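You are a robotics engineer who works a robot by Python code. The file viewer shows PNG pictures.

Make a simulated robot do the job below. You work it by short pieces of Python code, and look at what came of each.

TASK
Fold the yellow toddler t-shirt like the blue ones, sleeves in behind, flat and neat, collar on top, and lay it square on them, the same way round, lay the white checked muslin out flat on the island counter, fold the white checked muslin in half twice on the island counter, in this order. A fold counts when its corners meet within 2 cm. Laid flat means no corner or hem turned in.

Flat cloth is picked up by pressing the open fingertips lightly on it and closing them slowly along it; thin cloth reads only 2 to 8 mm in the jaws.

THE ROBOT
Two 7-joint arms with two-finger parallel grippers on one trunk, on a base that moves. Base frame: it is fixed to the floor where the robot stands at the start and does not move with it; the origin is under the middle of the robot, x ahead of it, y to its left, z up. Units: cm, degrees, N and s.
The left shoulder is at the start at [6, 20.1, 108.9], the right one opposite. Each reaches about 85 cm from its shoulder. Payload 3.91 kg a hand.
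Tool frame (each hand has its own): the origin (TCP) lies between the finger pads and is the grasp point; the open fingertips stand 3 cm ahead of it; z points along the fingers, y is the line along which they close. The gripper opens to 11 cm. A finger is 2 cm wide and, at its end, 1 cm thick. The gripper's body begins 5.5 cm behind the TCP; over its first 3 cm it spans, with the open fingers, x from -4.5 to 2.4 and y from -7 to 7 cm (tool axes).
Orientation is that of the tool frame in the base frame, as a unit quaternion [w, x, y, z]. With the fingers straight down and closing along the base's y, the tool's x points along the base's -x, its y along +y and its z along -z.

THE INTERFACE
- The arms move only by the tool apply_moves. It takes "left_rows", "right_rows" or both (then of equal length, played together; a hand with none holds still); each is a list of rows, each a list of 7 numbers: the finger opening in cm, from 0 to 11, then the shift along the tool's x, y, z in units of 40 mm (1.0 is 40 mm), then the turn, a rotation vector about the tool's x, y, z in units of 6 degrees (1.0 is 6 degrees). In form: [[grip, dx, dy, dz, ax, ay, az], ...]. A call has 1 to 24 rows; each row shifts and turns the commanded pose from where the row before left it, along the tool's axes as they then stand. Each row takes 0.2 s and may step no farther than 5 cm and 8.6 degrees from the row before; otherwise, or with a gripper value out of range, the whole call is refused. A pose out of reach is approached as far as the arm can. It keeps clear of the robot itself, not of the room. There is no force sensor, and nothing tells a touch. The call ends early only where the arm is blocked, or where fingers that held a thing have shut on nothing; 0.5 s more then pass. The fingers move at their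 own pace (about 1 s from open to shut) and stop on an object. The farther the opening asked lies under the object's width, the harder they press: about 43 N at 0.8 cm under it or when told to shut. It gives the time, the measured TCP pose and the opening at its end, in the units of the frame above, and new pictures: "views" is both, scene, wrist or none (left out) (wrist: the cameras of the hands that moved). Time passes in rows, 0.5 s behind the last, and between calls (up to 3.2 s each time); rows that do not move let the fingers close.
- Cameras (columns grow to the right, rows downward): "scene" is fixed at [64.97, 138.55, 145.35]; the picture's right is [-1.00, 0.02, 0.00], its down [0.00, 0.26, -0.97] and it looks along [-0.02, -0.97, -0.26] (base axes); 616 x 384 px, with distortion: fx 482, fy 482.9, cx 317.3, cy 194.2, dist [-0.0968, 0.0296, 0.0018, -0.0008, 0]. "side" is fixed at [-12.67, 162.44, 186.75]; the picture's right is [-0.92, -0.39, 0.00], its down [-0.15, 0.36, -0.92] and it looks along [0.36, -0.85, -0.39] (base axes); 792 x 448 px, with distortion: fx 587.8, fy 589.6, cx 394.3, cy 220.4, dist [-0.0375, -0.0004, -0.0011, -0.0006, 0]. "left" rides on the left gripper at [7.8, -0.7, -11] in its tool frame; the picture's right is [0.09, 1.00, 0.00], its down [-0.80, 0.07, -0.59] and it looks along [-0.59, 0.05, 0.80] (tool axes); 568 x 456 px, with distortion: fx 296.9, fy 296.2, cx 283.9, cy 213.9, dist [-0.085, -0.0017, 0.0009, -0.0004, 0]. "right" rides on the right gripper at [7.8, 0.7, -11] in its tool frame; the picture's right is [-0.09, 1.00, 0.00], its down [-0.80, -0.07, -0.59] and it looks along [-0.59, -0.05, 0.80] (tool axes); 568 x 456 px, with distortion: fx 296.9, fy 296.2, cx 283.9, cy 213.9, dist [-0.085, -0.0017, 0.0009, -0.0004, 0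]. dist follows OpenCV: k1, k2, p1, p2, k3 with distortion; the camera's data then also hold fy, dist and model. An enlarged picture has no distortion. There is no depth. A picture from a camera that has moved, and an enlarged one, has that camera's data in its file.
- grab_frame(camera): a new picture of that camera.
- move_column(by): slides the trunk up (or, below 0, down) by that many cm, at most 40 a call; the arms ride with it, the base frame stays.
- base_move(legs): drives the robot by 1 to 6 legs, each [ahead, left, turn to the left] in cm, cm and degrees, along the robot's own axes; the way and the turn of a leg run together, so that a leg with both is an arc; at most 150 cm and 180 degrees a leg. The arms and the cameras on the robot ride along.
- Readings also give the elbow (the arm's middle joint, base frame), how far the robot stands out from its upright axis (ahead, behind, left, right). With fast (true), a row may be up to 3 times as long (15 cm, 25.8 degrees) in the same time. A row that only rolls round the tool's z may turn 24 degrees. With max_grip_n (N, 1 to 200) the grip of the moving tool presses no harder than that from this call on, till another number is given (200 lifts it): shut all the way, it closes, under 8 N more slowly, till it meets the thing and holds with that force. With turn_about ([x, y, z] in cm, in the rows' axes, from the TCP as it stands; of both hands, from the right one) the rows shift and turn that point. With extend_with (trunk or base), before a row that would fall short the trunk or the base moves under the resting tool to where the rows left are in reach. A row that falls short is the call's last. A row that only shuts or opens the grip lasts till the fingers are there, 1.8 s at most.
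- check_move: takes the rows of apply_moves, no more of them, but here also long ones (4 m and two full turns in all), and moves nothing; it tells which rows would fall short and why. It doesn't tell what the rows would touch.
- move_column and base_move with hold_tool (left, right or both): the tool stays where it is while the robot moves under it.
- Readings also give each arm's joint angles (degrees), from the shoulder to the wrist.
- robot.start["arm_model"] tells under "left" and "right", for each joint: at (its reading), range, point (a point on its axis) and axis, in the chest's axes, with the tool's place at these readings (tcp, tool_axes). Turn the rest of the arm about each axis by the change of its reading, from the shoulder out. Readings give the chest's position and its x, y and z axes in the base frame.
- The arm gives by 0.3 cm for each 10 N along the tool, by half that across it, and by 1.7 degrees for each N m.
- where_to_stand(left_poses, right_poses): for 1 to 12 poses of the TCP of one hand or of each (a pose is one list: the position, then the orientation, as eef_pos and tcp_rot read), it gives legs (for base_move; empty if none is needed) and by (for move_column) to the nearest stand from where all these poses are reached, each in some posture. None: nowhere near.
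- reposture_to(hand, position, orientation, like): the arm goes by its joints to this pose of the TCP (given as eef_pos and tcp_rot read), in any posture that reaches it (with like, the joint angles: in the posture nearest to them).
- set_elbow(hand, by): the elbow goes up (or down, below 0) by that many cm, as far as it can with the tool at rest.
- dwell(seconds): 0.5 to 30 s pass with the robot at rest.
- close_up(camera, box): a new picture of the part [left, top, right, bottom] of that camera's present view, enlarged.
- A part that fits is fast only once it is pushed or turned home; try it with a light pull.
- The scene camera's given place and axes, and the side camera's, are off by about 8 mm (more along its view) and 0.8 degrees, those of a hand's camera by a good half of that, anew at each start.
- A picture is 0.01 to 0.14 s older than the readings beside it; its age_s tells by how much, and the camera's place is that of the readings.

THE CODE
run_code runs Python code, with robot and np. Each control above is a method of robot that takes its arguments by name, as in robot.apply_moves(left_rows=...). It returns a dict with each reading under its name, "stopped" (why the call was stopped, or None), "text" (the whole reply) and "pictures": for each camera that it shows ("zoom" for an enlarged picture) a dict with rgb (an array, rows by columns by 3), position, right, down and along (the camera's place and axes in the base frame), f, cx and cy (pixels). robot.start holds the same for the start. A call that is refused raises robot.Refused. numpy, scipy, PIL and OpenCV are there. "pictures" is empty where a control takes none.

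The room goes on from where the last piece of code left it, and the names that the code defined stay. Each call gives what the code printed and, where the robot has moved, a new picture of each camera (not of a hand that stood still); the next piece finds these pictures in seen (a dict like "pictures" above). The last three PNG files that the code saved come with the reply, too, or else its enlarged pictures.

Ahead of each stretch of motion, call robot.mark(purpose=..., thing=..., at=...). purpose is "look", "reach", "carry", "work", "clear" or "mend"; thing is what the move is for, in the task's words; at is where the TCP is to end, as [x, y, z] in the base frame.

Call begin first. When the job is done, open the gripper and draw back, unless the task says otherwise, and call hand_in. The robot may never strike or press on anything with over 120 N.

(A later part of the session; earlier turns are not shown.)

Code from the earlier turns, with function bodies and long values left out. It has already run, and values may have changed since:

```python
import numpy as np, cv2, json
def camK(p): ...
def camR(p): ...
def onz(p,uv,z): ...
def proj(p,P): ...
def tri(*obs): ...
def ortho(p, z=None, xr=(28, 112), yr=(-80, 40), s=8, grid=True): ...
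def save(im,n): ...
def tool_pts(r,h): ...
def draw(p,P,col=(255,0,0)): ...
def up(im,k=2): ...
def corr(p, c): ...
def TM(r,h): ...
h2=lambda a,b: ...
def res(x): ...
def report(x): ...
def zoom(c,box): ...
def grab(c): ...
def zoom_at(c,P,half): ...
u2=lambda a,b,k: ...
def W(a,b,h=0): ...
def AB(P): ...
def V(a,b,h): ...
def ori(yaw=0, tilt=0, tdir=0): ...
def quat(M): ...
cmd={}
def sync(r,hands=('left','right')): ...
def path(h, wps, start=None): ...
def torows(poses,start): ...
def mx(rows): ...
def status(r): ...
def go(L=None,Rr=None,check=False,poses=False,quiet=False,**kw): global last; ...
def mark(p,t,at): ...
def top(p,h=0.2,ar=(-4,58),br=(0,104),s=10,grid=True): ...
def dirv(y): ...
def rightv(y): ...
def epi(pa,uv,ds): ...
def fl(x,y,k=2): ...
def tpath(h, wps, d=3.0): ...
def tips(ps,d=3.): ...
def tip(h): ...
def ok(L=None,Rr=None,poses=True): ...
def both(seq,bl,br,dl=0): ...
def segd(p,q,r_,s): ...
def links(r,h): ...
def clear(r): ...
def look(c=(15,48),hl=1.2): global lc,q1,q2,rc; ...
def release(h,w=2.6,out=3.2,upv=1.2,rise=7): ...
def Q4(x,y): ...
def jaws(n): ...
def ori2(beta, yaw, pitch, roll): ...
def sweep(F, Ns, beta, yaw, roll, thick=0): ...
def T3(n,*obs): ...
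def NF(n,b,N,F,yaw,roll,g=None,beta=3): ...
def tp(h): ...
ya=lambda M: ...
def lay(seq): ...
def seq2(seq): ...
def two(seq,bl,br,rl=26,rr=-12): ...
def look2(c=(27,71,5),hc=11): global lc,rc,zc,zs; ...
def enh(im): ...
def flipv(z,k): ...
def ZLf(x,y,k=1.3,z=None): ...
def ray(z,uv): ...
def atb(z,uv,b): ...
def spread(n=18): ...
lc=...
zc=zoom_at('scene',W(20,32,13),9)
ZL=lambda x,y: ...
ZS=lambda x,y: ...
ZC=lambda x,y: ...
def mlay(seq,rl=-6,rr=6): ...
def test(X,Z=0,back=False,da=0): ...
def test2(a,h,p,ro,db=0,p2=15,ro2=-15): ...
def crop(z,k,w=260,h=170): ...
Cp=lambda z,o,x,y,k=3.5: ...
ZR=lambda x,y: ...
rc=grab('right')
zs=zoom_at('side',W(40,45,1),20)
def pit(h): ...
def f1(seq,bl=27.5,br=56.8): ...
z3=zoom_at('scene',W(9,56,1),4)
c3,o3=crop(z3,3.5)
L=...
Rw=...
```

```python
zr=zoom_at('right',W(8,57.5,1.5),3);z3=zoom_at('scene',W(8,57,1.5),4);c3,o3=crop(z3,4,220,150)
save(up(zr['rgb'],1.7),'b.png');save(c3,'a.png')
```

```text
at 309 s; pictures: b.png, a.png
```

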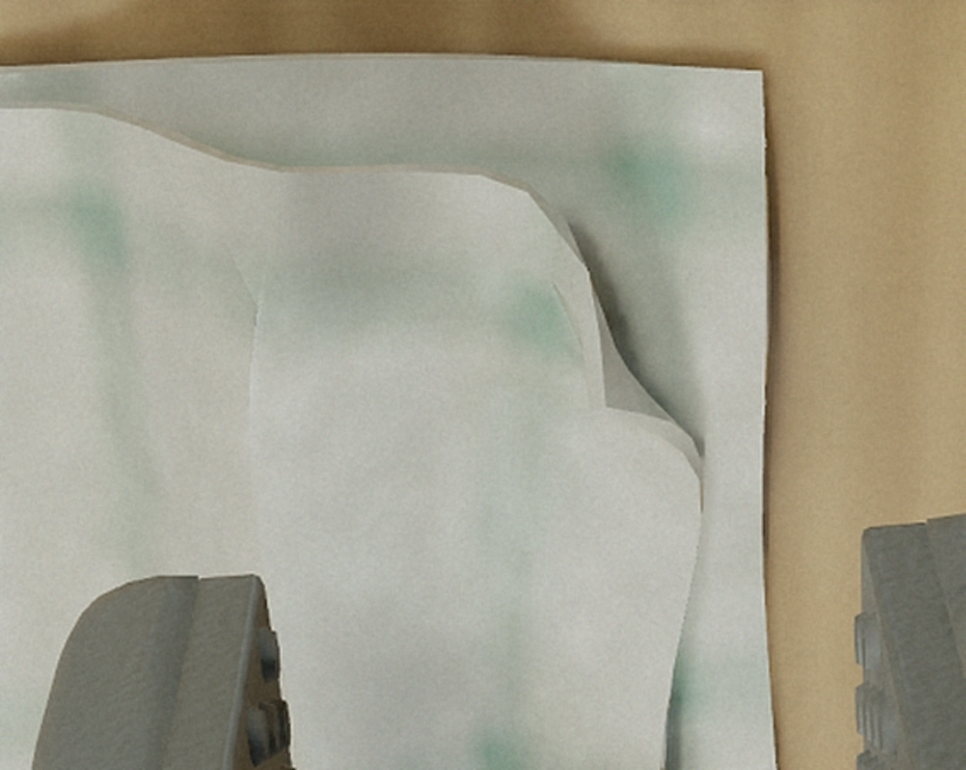

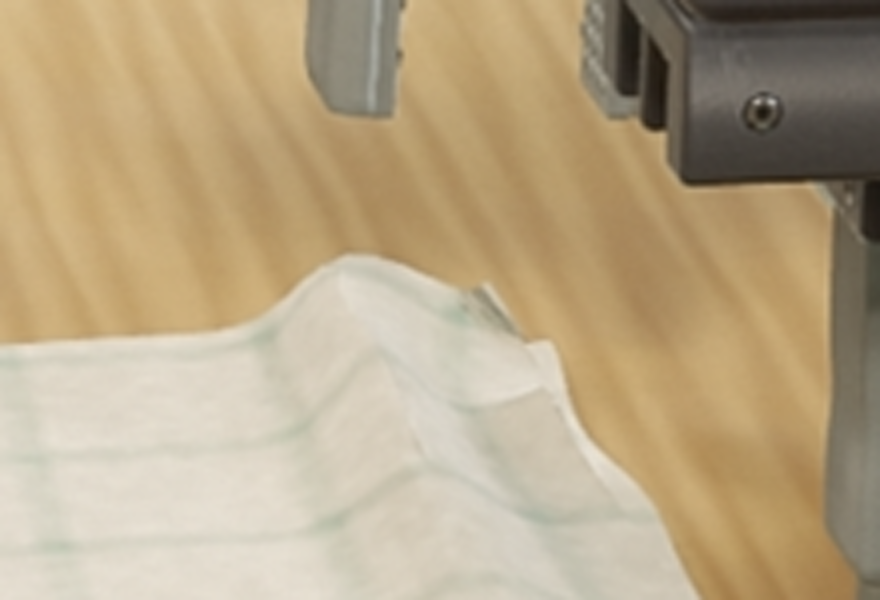

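```python
Mq=ori2(0,90,-2,0)
SMOOTH=False
Rw=tpath('right',[(4,W(9.7,57.8,2.6),Mq,0.0),(3,W(9.7,57.8,0.48),None,0.0),(1,None,None,0.8),(5,W(8.2,57.8,0.5),None,3.8),(1,W(7.85,57.8,0.52),None,3.8),(3,W(8,57.3,4.5),None,3.8)])
SMOOTH=True
if ok(None,Rw):
    mark('work','white checked muslin',Rw[-4][0])
    r=go(None,Rw,poses=True)
    zr=zoom_at('right',W(8,57.5,1),4);z3=zoom_at('scene',W(13,57,1.5),4);c3,o3=crop(z3,2.4,400,170)
    save(up(zr['rgb'],1.7),'b.png');save(c3,'a.png')
```

```text
right 17 rows, max step (1.34, 1.0)
every row is in reach
left ab [ 6.4  27.01  8.5 ] err [-0.1   0.01  0.  ] ang 0.0 w 2.86 q [4, 20, 16, 128, -38, 44, -48] elb [-10.  13.  52.]
right ab [ 8.01 57.37  7.3 ] err [-0.09  0.07 -0.2 ] ang 0.2 w 3.77 q [7, 31, 28, 122, -45, 49, -36] elb [-5. 77. 49.]
t 313.7 stopped None chest z 110.89
at 314 s; pictures: scene, right, side, b.png, a.png
```

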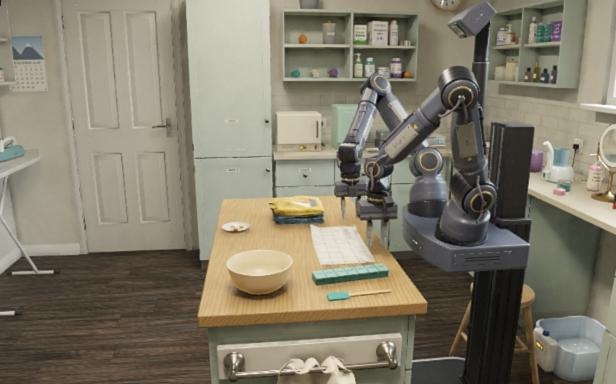

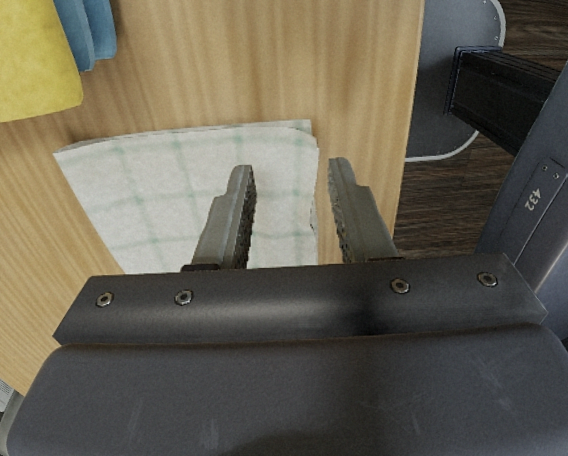

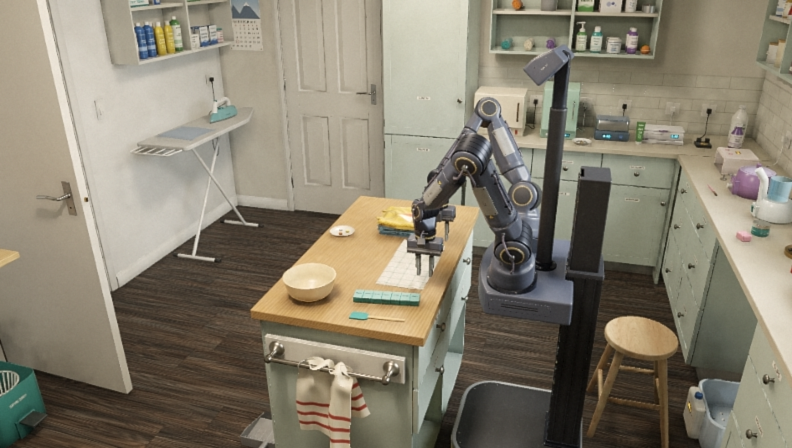

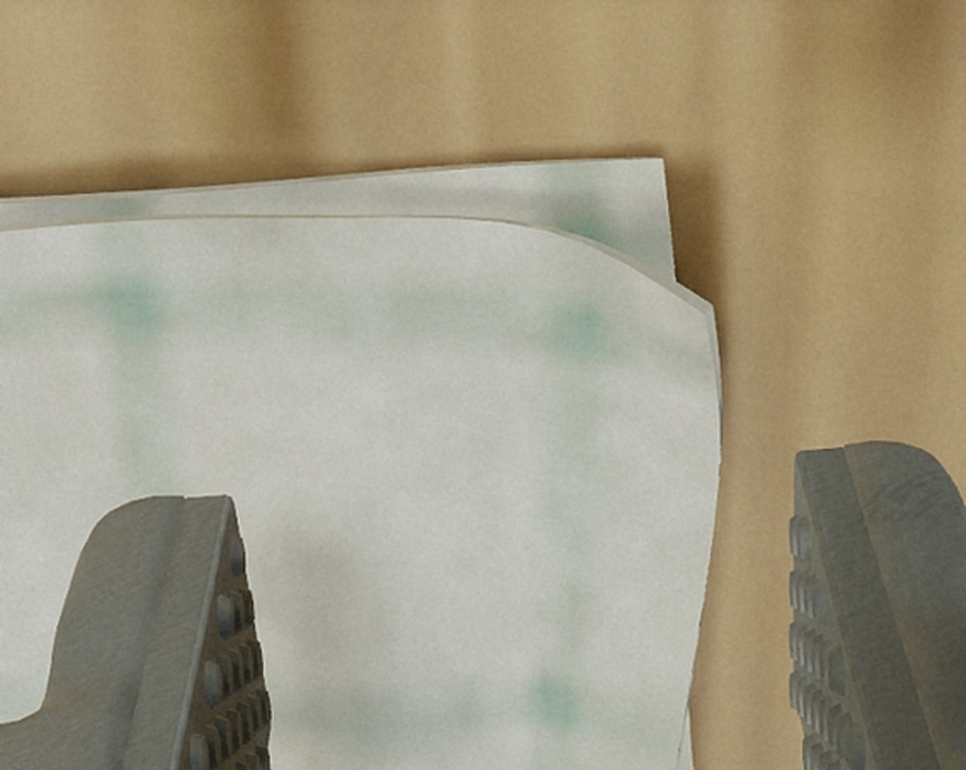

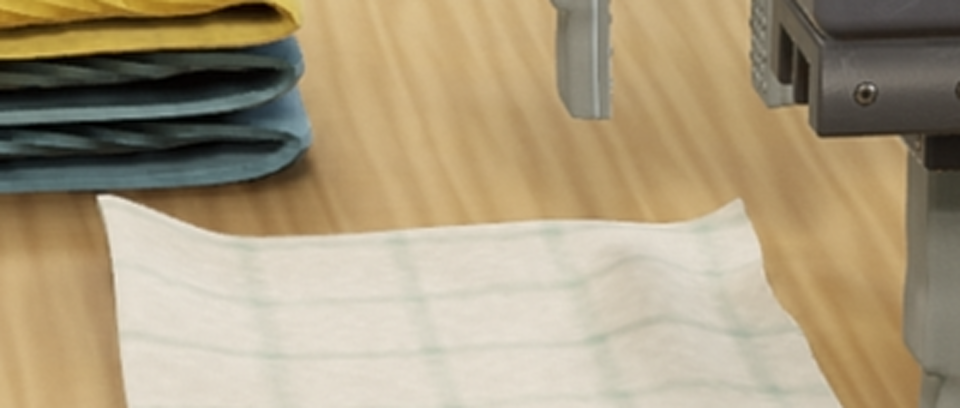

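```python
look2((15,42,1),22)
save(np.vstack([top(zs,.65,(2,27),(16,66),20),top(zc,.65,(2,27),(16,66),20)]),'c.png')
save(np.hstack([top(lc,.6,(2,26),(16,36),26),top(rc,.6,(2,26),(48,68),26)]),'b.png')
MF=lambda p,ro:ori2(0,-180,p,ro)   # far hand (left): closing along b, camera away
MN=lambda p,ro:ori2(0,0,p,ro)      # near hand (right): closing along b, camera toward me
L=tpath('left',[(12,W(21.2,26.5,5),MF(-11,0),3.8),(3,W(21.2,26.5,.5),None,3.8),(3,W(21.2,28,5),MF(-11,0),0),(2,W(21.2,42,11),MF(-11,-5),0),(3,W(21.2,56,1.5),MF(-11,-12),0)])
Rw=tpath('right',[(4,W(6,50,7),ori2(0,60,10,0),3.8),(8,W(8.4,26.5,5),MN(14,0),3.8),(3,W(8.4,26.5,.5),None,3.8),(3,W(8.4,28,5),MN(18,0),0),(2,W(8.4,42,11),MN(20,-5),0),(3,W(8.4,56,1.5),MN(18,-12),0)])
print(ok(L,Rw))
```

```text
left 23 rows, max step (8.66, 7.54)
right 23 rows, max step (8.66, 8.06)
every row is in reach
True
at 314 s; pictures: scene, side, a.png, c.png, b.png
```

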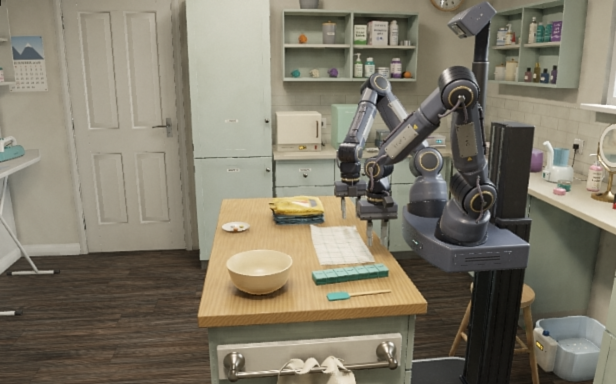

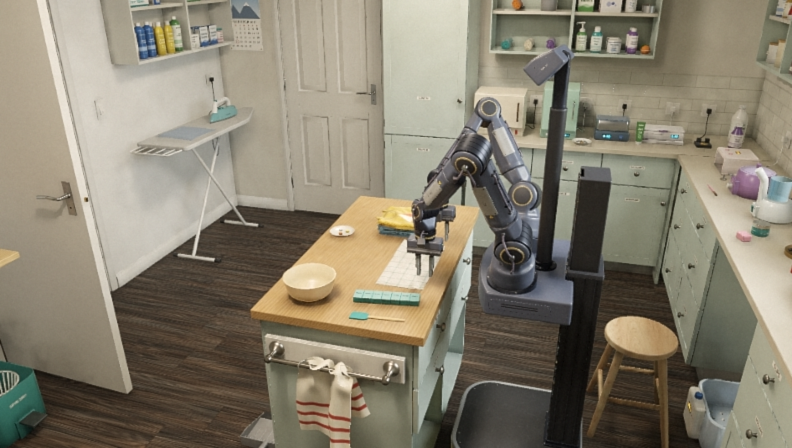

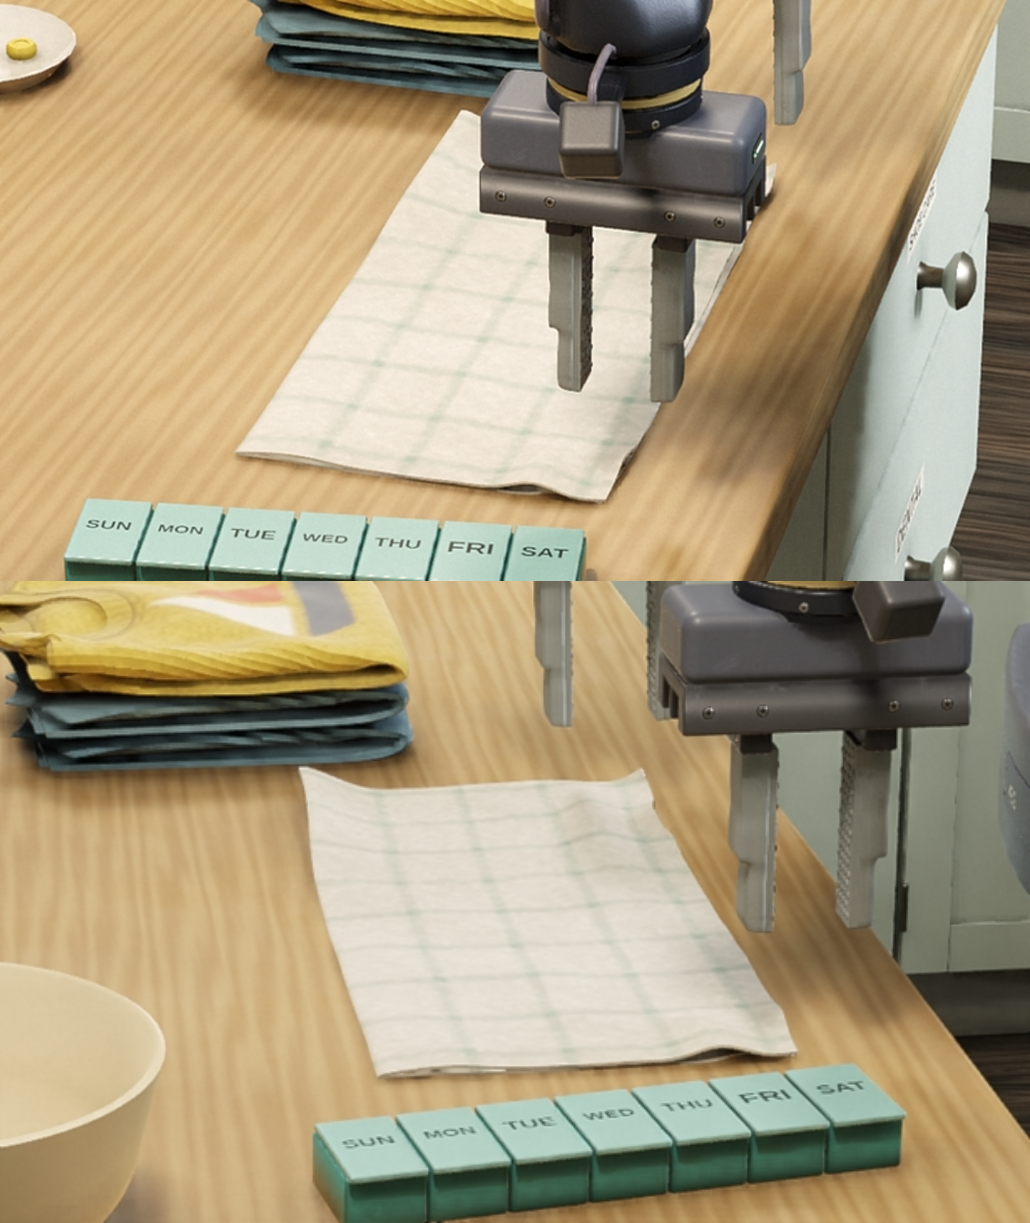

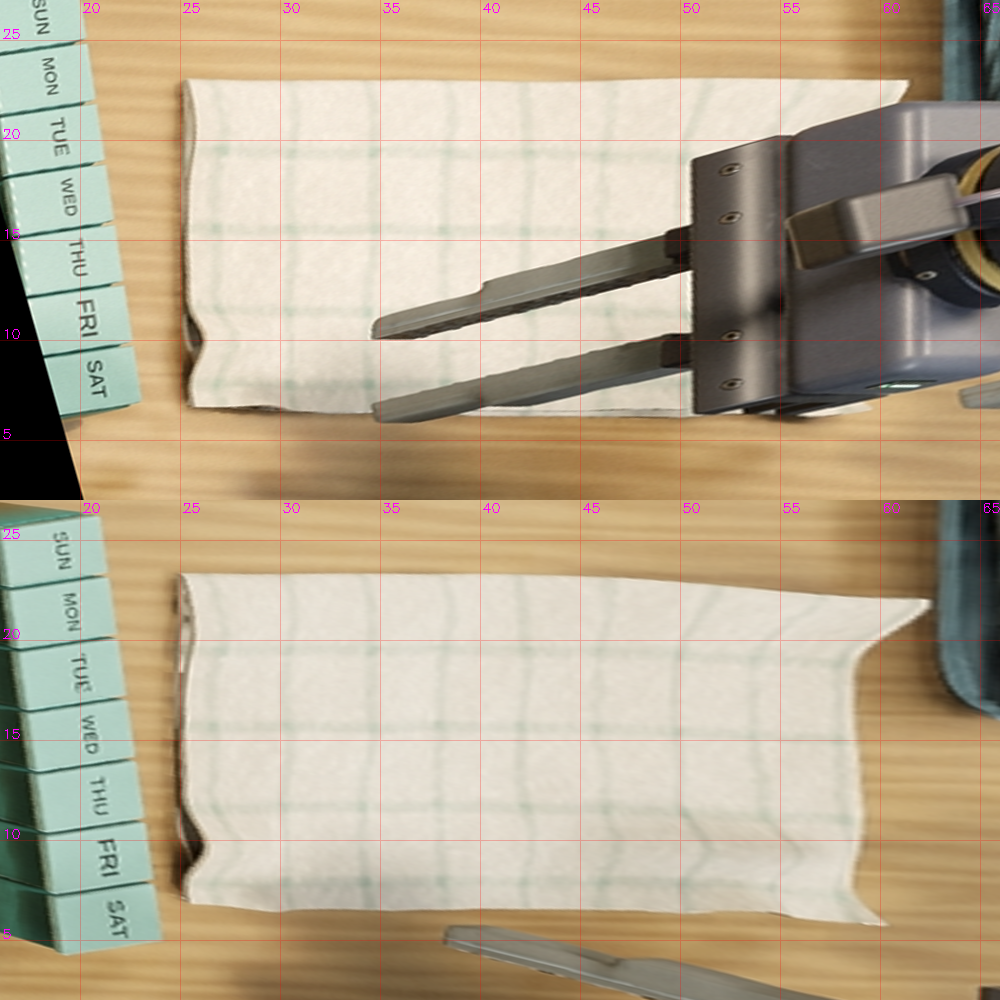

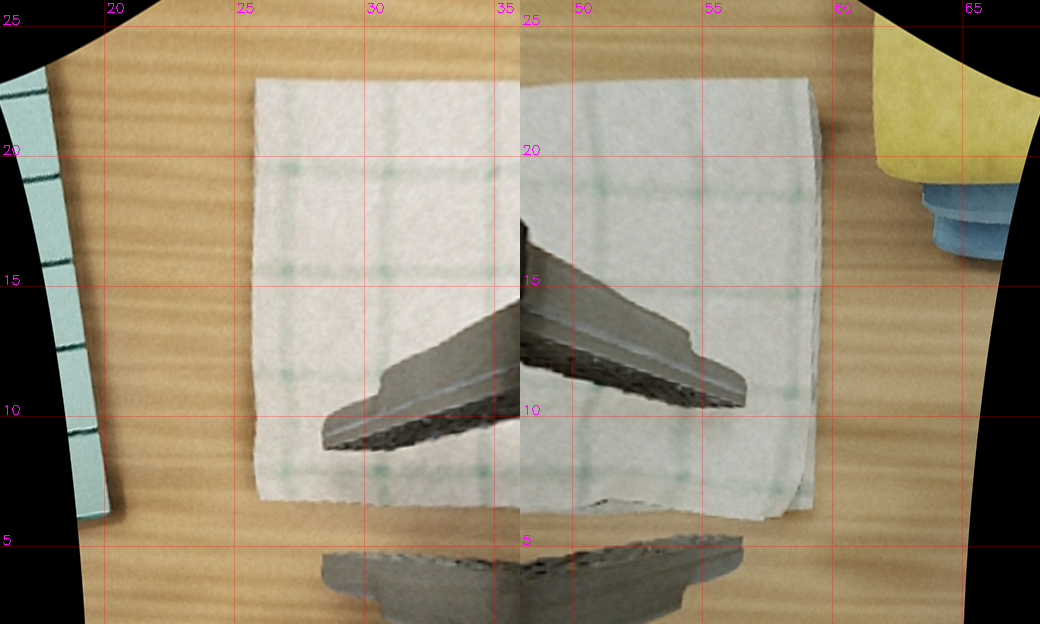

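```python
L=tpath('left',[(7,W(19.5,26.4,6),ori2(0,-140,-8,2),3.8),(6,W(20.9,26.2,4),MF(-11,3.5),3.8)])
Rw=tpath('right',[(6,W(7,44,6.5),ori2(0,48,10,1),3.8),(7,W(8.6,26.2,4),MN(13,3.5),3.8)])
if ok(L,Rw):
    mark('reach','white checked muslin',Rw[-1][0])
    r=go(L[:9],Rw[:9],poses=True);print(clear(r))
    if not r['stopped'] and clear(r)[0]>14.5:
        r=go(L[9:],Rw[9:],poses=True);print(clear(r))
    lc=grab('left');rc=grab('right')
    save(np.hstack([top(lc,.6,(2,28),(16,38),26),top(rc,.6,(2,28),(16,38),26)]),'b.png')
    look2((12,28,16),34)
```

```text
left 13 rows, max step (2.73, 7.21)
right 13 rows, max step (3.44, 7.29)
every row is in reach
left ab [20.65 26.1   8.49] err [-0.04 -0.06  0.05] ang 0.4 w 3.74 q [16, 42, 29, 91, -38, 68, -123] elb [ 0. 10. 43.]
right ab [ 6.94 34.63  8.27] err [-0.09  0.05 -0.18] ang 0.3 w 3.77 q [-40, 48, 15, 105, -47, 49, 60] elb [-2. 57. 49.]
t 316.1 stopped None chest z 110.88
(np.float64(17.9), (np.int64(2), np.int64(2)))
left ab [21.44 26.04  7.04] err [-0.03  0.03  0.1 ] ang 0.3 w 3.74 q [19, 47, 34, 88, -41, 71, -149] elb [ 2.  9. 41.]
right ab [ 7.8  26.06  6.75] err [-0.13  0.04 -0.17] ang 0.2 w 3.77 q [-51, 60, 10, 88, -42, 54, 86] elb [-3. 49. 46.]
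t 318.1 stopped None chest z 110.86
(np.float64(15.1), (np.int64(1), np.int64(1)))
at 318 s; pictures: scene, right, left, side, b.png, a.png
```

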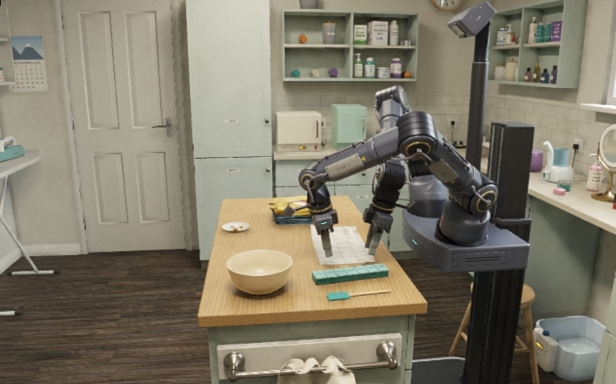

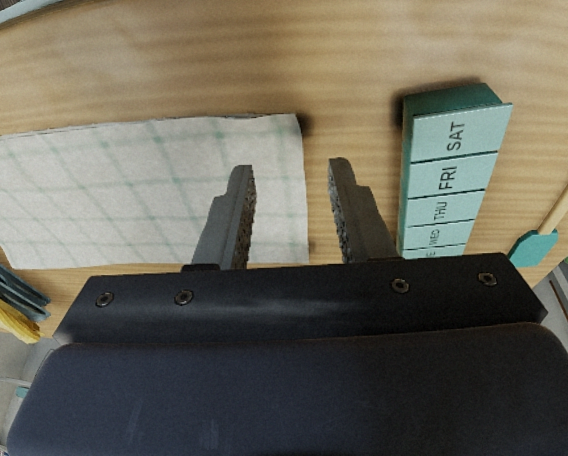

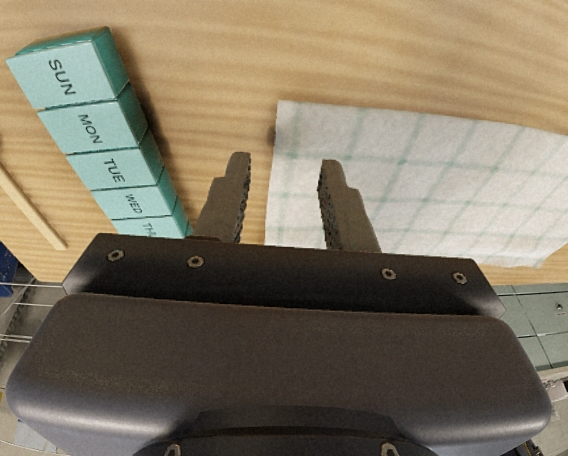

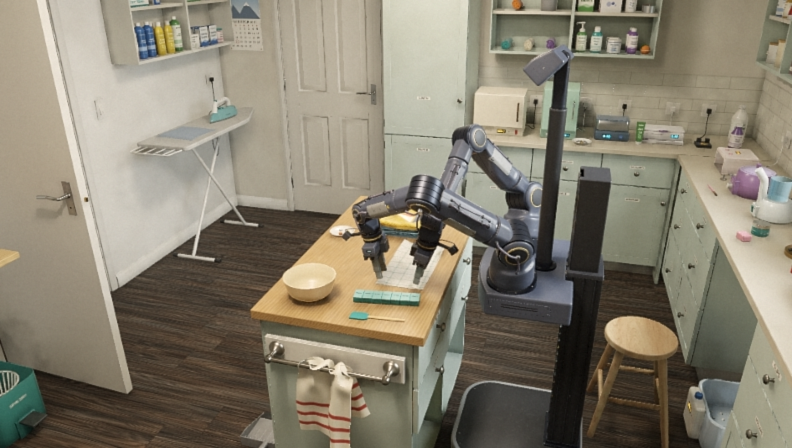

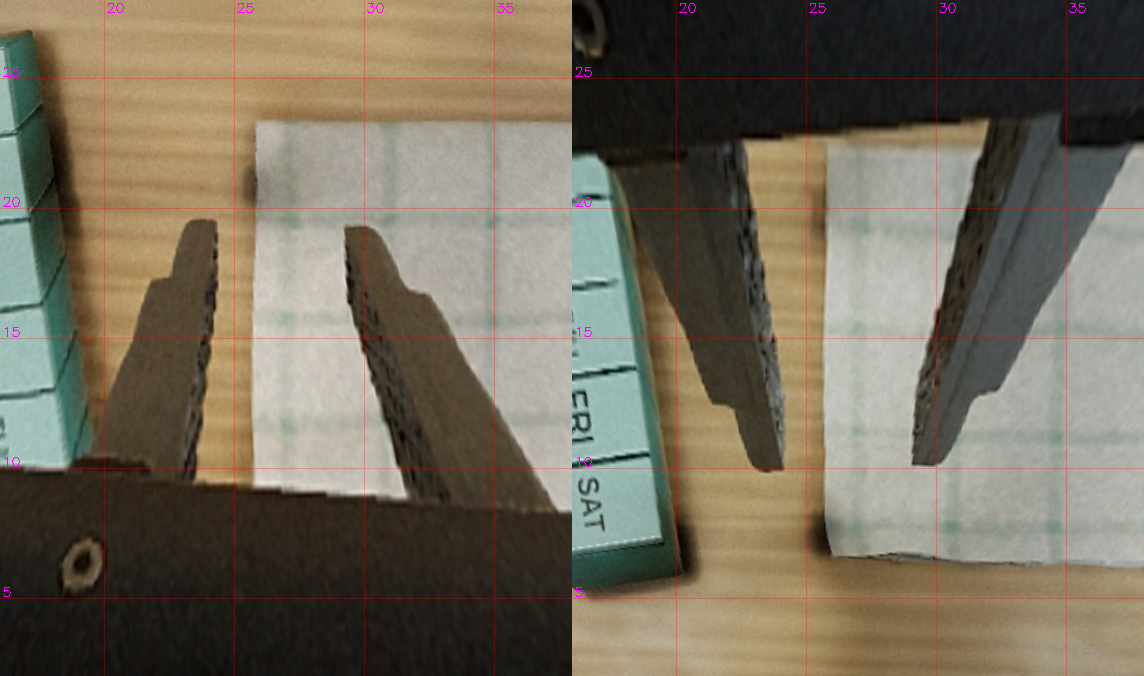

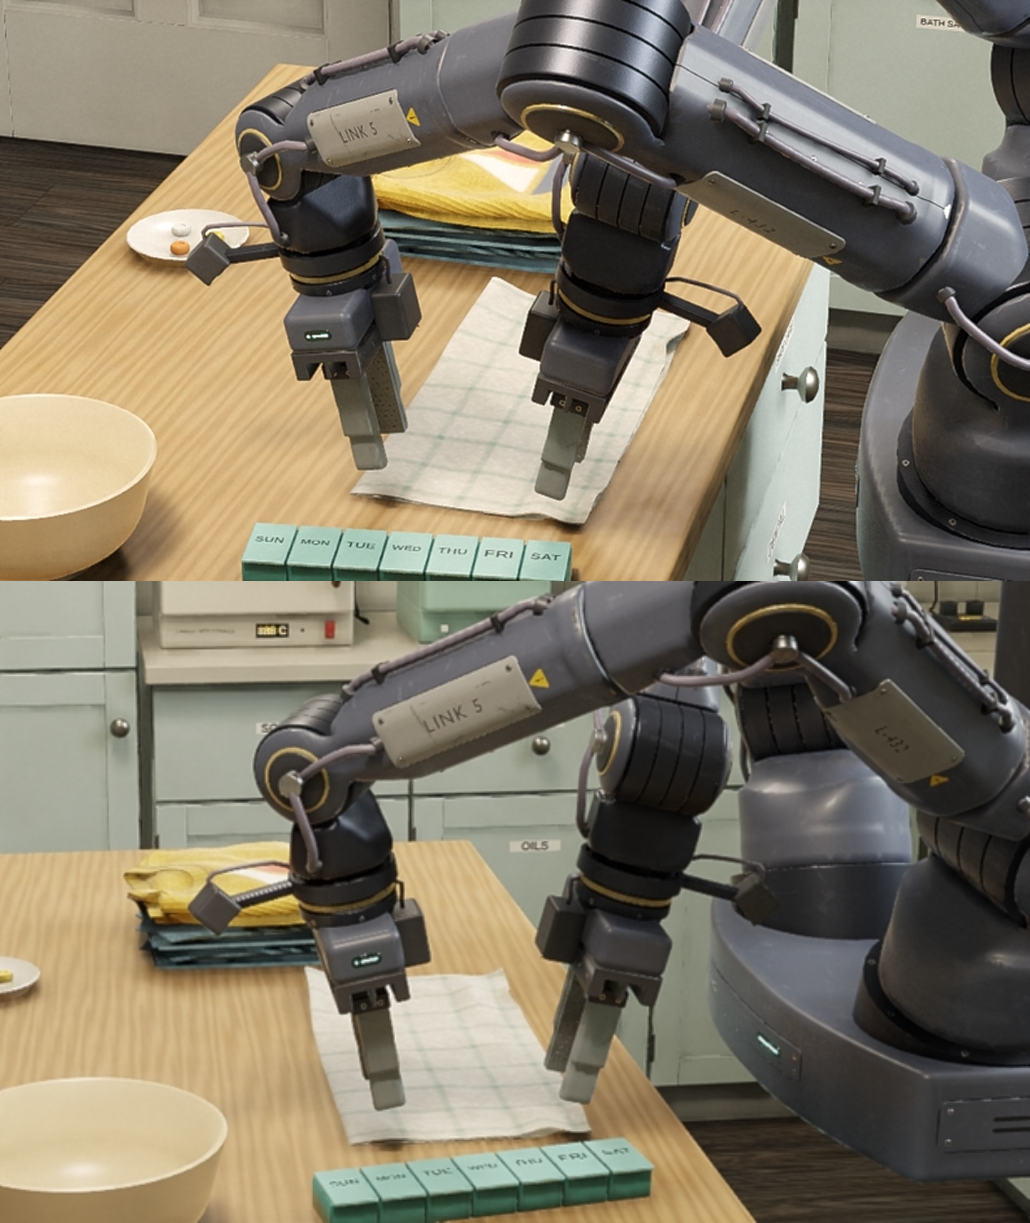

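```python
L=tpath('left',[(2,W(21.4,26.5,1.8),MF(-4,3.2),3.8),(2,W(21.4,26.5,0.27),None,3.8)])
Rw=tpath('right',[(2,W(8.6,26.5,1.9),MN(8,3.2),3.8),(2,W(8.6,26.5,0.47),None,3.8)])
if ok(L,Rw):
    mark('reach','white checked muslin',Rw[-1][0])
    r=go(L,Rw,poses=True);print(clear(r),tip('left'),tip('right'),pit('left'),pit('right'))
    zl=zoom_at('left',W(21.5,26.5,.5),4.5);zr=zoom_at('right',W(8.3,26.5,.5),4.5)
    save(np.hstack([up(zl['rgb'],1.3),up(zr['rgb'],1.3)]),'b.png')
    look2((15,27,1),8)
```

```text
left 4 rows, max step (1.32, 3.5)
right 4 rows, max step (1.26, 2.5)
every row is in reach
left ab [21.64 26.31  3.52] err [ 0.03 -0.02  0.26] ang 0.3 w 3.77 q [20, 48, 31, 94, -47, 59, -144] elb [ 2.  9. 41.]
right ab [ 8.04 26.31  3.48] err [-0.14 -0.02  0.05] ang 0.6 w 3.81 q [-48, 64, 11, 87, -40, 52, 83] elb [-1. 49. 44.]
t 319.1 stopped None chest z 110.89
(np.float64(13.5), (np.int64(1), np.int64(1))) [21.44 26.48  0.53] [ 8.49 26.48  0.52] (-3.75, 3.35) (8.54, 3.26)
at 319 s; pictures: scene, right, left, side, b.png, a.png
```

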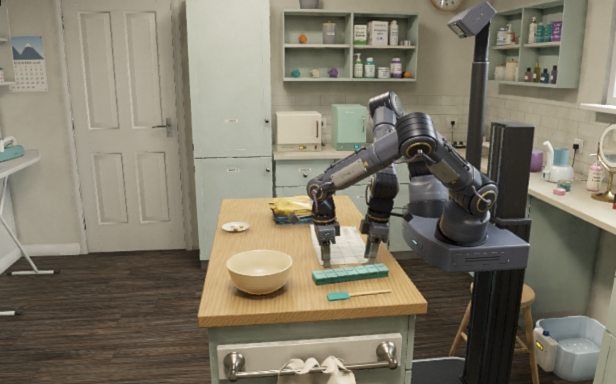

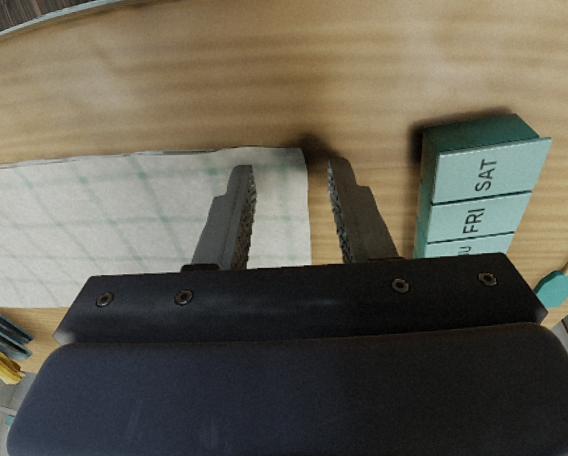

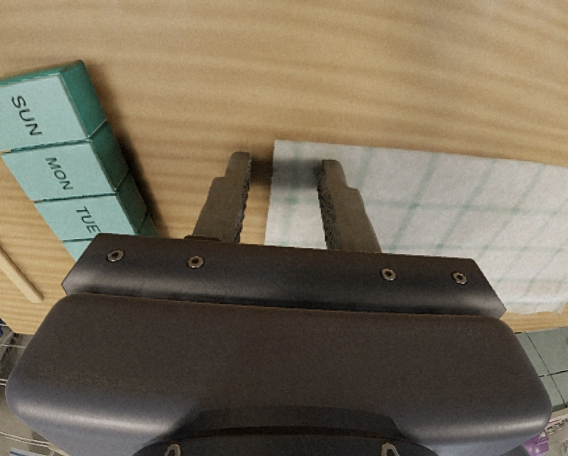

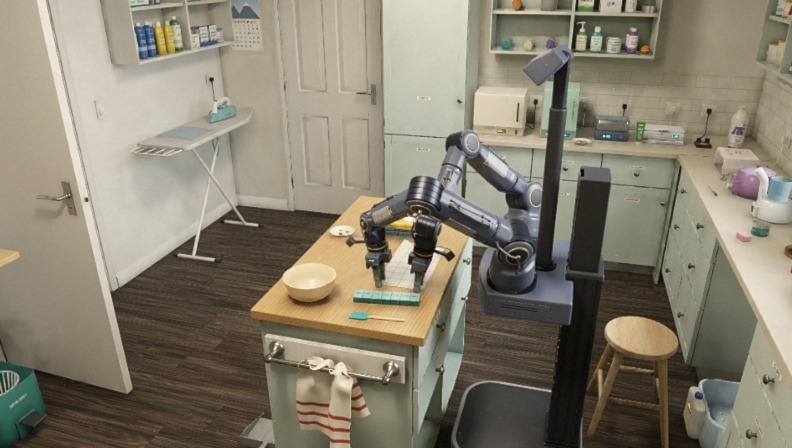

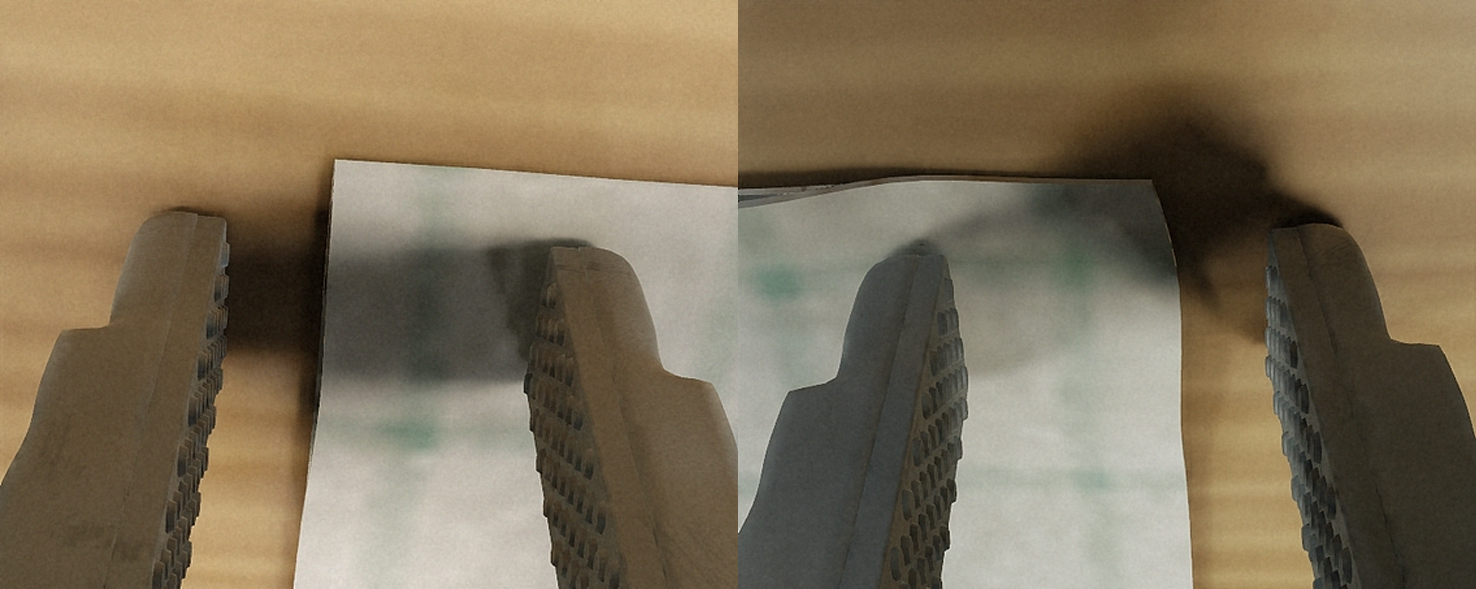

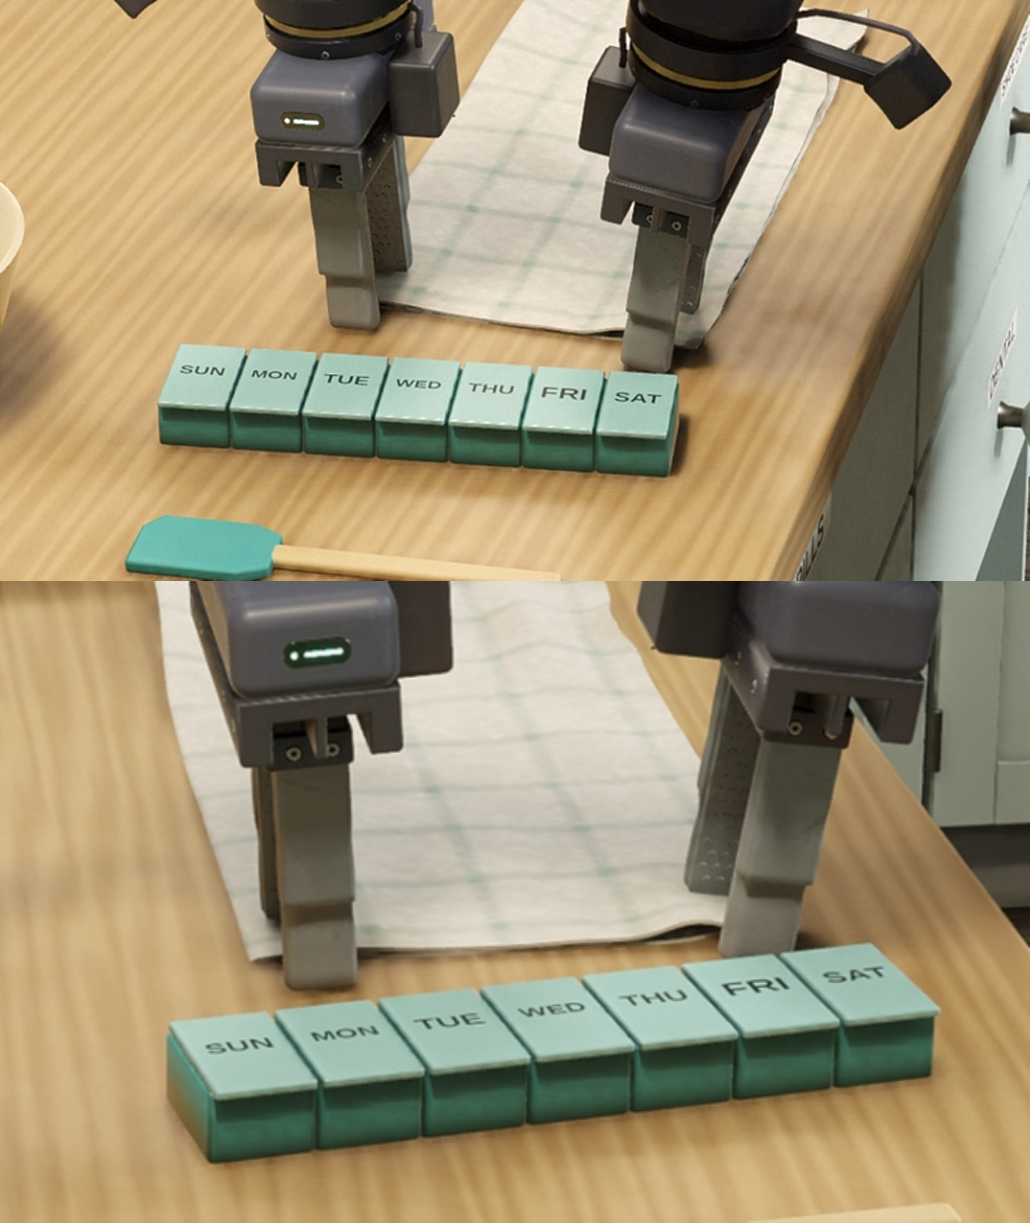

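```python
SMOOTH=False
L=tpath('left',[(1,None,None,3.3),(7,W(21.4,28.05,0.28),None,0),(1,W(21.4,28.25,0.3),None,0),(1,None,None,0)])
Rw=tpath('right',[(1,None,None,3.3),(7,W(8.6,28.05,0.45),None,0),(1,W(8.6,28.25,0.47),None,0),(1,None,None,0)])
SMOOTH=True
mark('reach','white checked muslin',Rw[-1][0])
r=go(L,Rw,poses=True);print(clear(r))
zl=zoom_at('left',W(21.5,28,1),4.5);zr=zoom_at('right',W(8.3,28,1),4.5)
save(np.hstack([up(zl['rgb'],1.3),up(zr['rgb'],1.3)]),'b.png')
look2((15,28,1),8)
```

```text
left ab [21.65 28.03  3.68] err [ 0.04 -0.05  0.39] ang 0.3 w 0.65 q [17, 49, 31, 94, -47, 59, -142] elb [ 3. 10. 41.]
right ab [ 8.11 27.87  3.55] err [-0.07 -0.21  0.12] ang 0.3 w 0.17 q [-46, 62, 10, 90, -40, 50, 83] elb [-1. 50. 44.]
t 322.0 stopped None chest z 110.87
(np.float64(13.7), (np.int64(1), np.int64(1)))
at 322 s; pictures: scene, right, left, side, b.png, a.png
```

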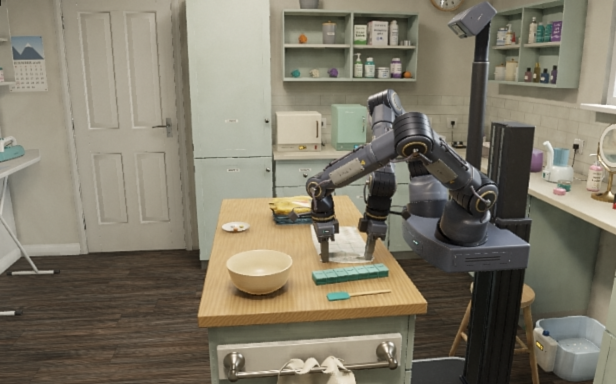

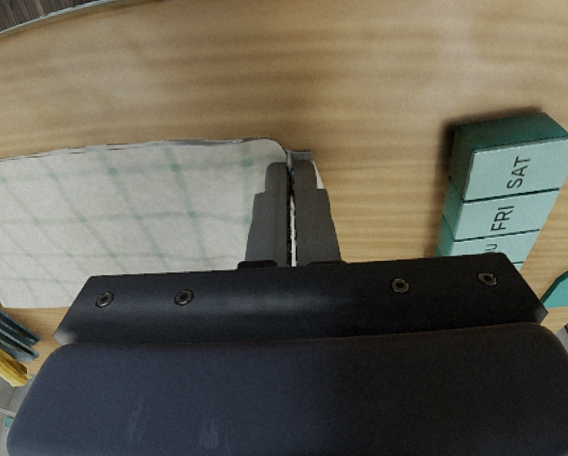

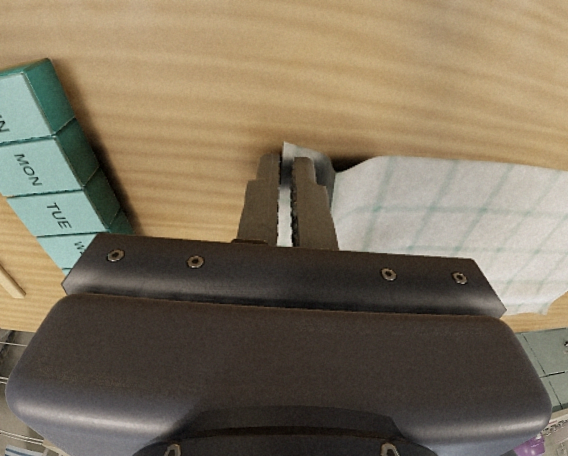

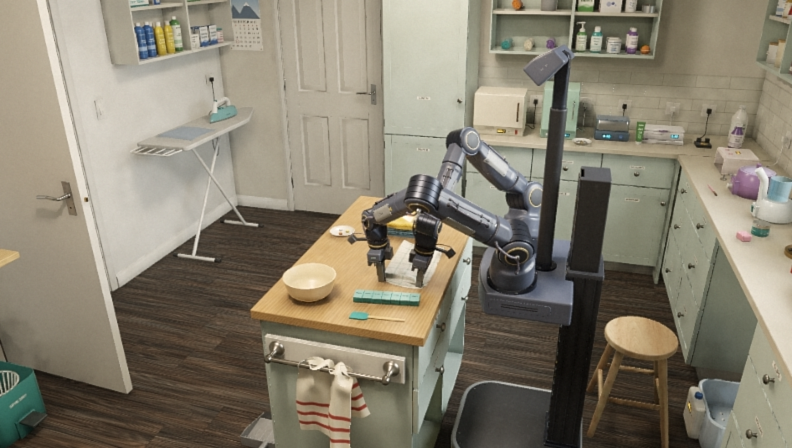

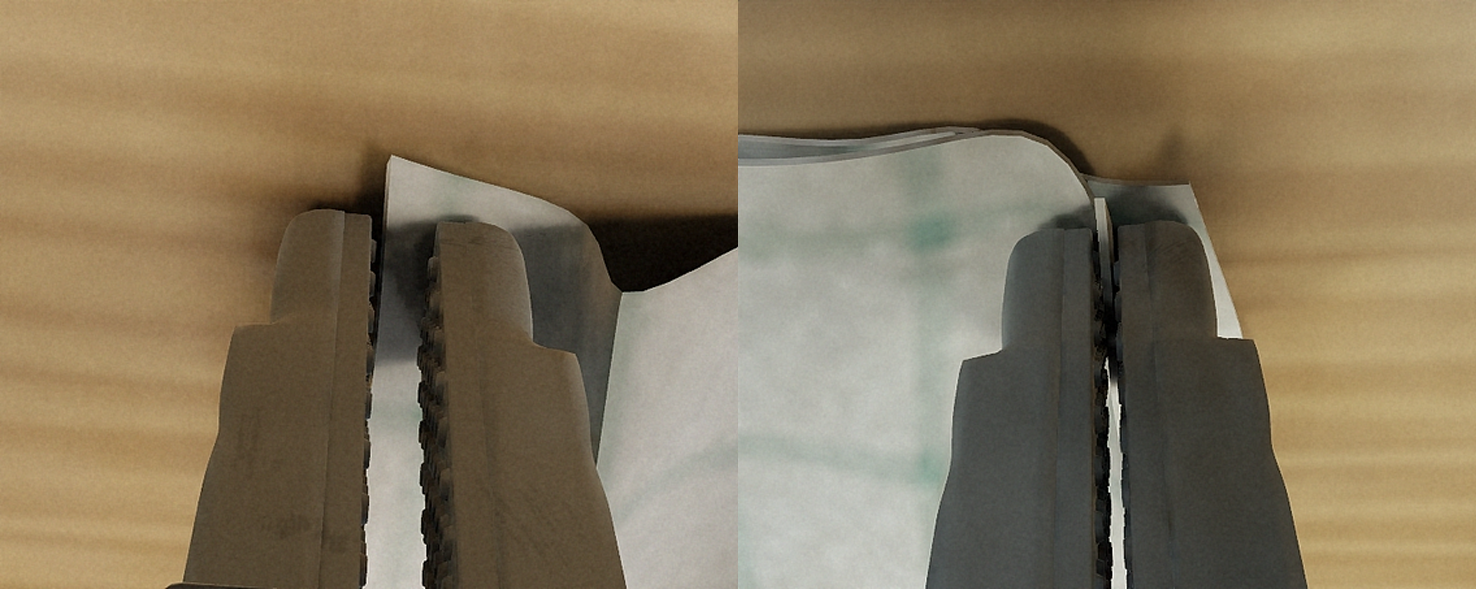

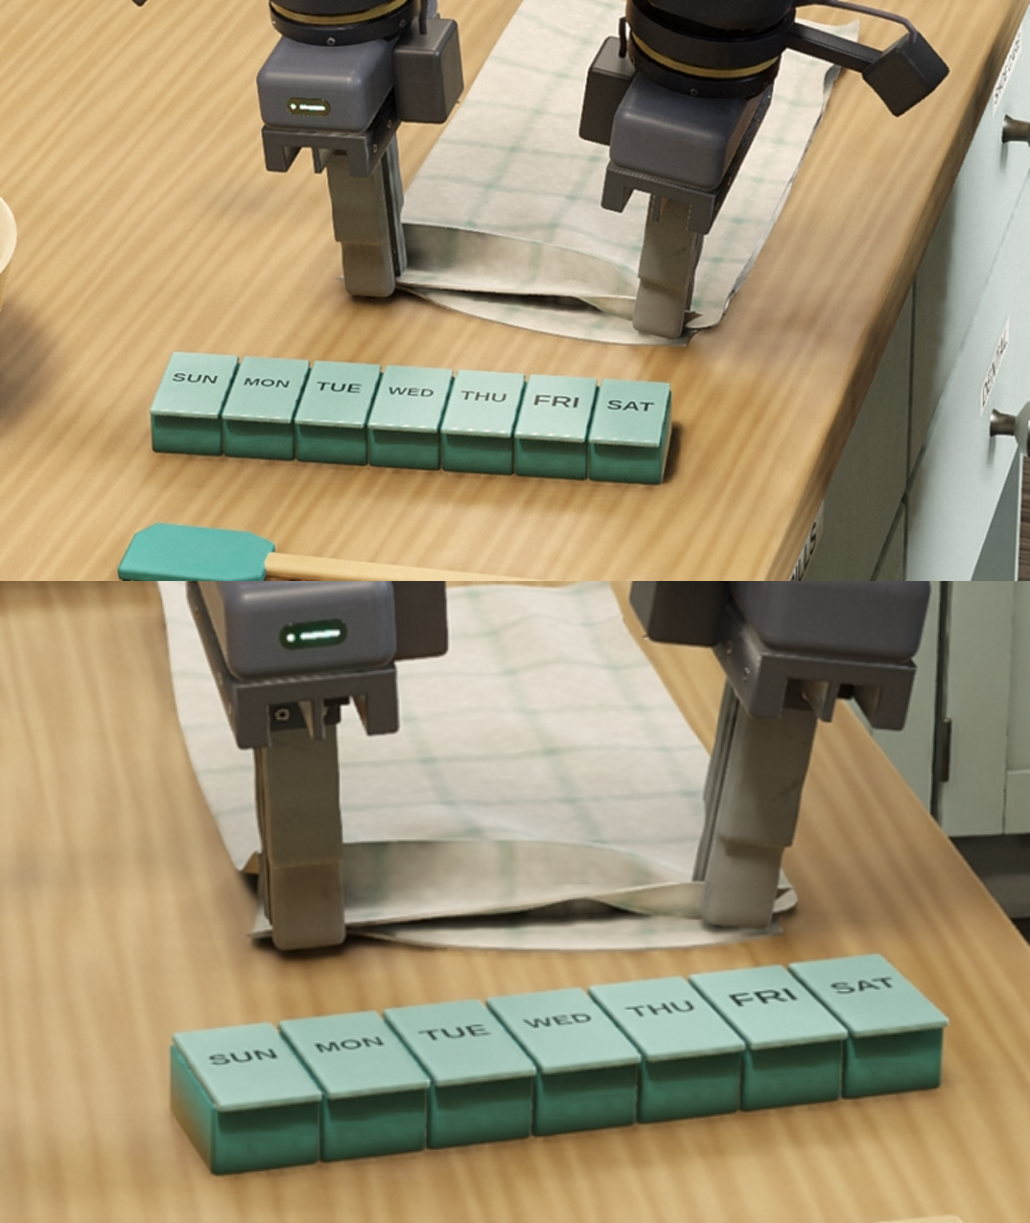

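```python
cmd['left'][2]=0.8;cmd['right'][2]=0.4
SMOOTH=False
L=tpath('left',[(1,W(21.4,28.1,0.9),None,1.4),(2,W(21.4,27.6,2.6),None,2.8),(4,W(21.4,27.0,3.4),None,4.6)])
Rw=tpath('right',[(1,W(8.6,28.2,0.55),None,1.0),(5,W(8.6,26.7,0.62),None,4.0),(1,W(8.6,26.4,0.62),None,4.0)])
SMOOTH=True
mark('mend','white checked muslin',Rw[-1][0])
r=go(L,Rw,poses=True);print(clear(r),tip('left'),tip('right'))
zl=zoom_at('left',W(21.5,28,1),4.5);zr=zoom_at('right',W(8.3,27,1),4.5)
save(np.hstack([up(zl['rgb'],1.3),up(zr['rgb'],1.3)]),'b.png')
look2((15,28,1),8)
```

```text
left ab [21.62 26.86  6.52] err [0.01 0.03 0.13] ang 0.2 w 4.56 q [18, 45, 33, 93, -45, 63, -144] elb [ 1.  9. 42.]
right ab [ 8.14 26.23  3.59] err [-0.04 -0.01  0.01] ang 0.5 w 4.05 q [-48, 64, 11, 86, -39, 52, 82] elb [-1. 49. 44.]
t 323.7 stopped None chest z 110.86
(np.float64(14.2), (np.int64(1), np.int64(1))) [21.41 27.02  3.53] [ 8.58 26.39  0.63]
at 324 s; pictures: scene, right, left, side, b.png, a.png
```

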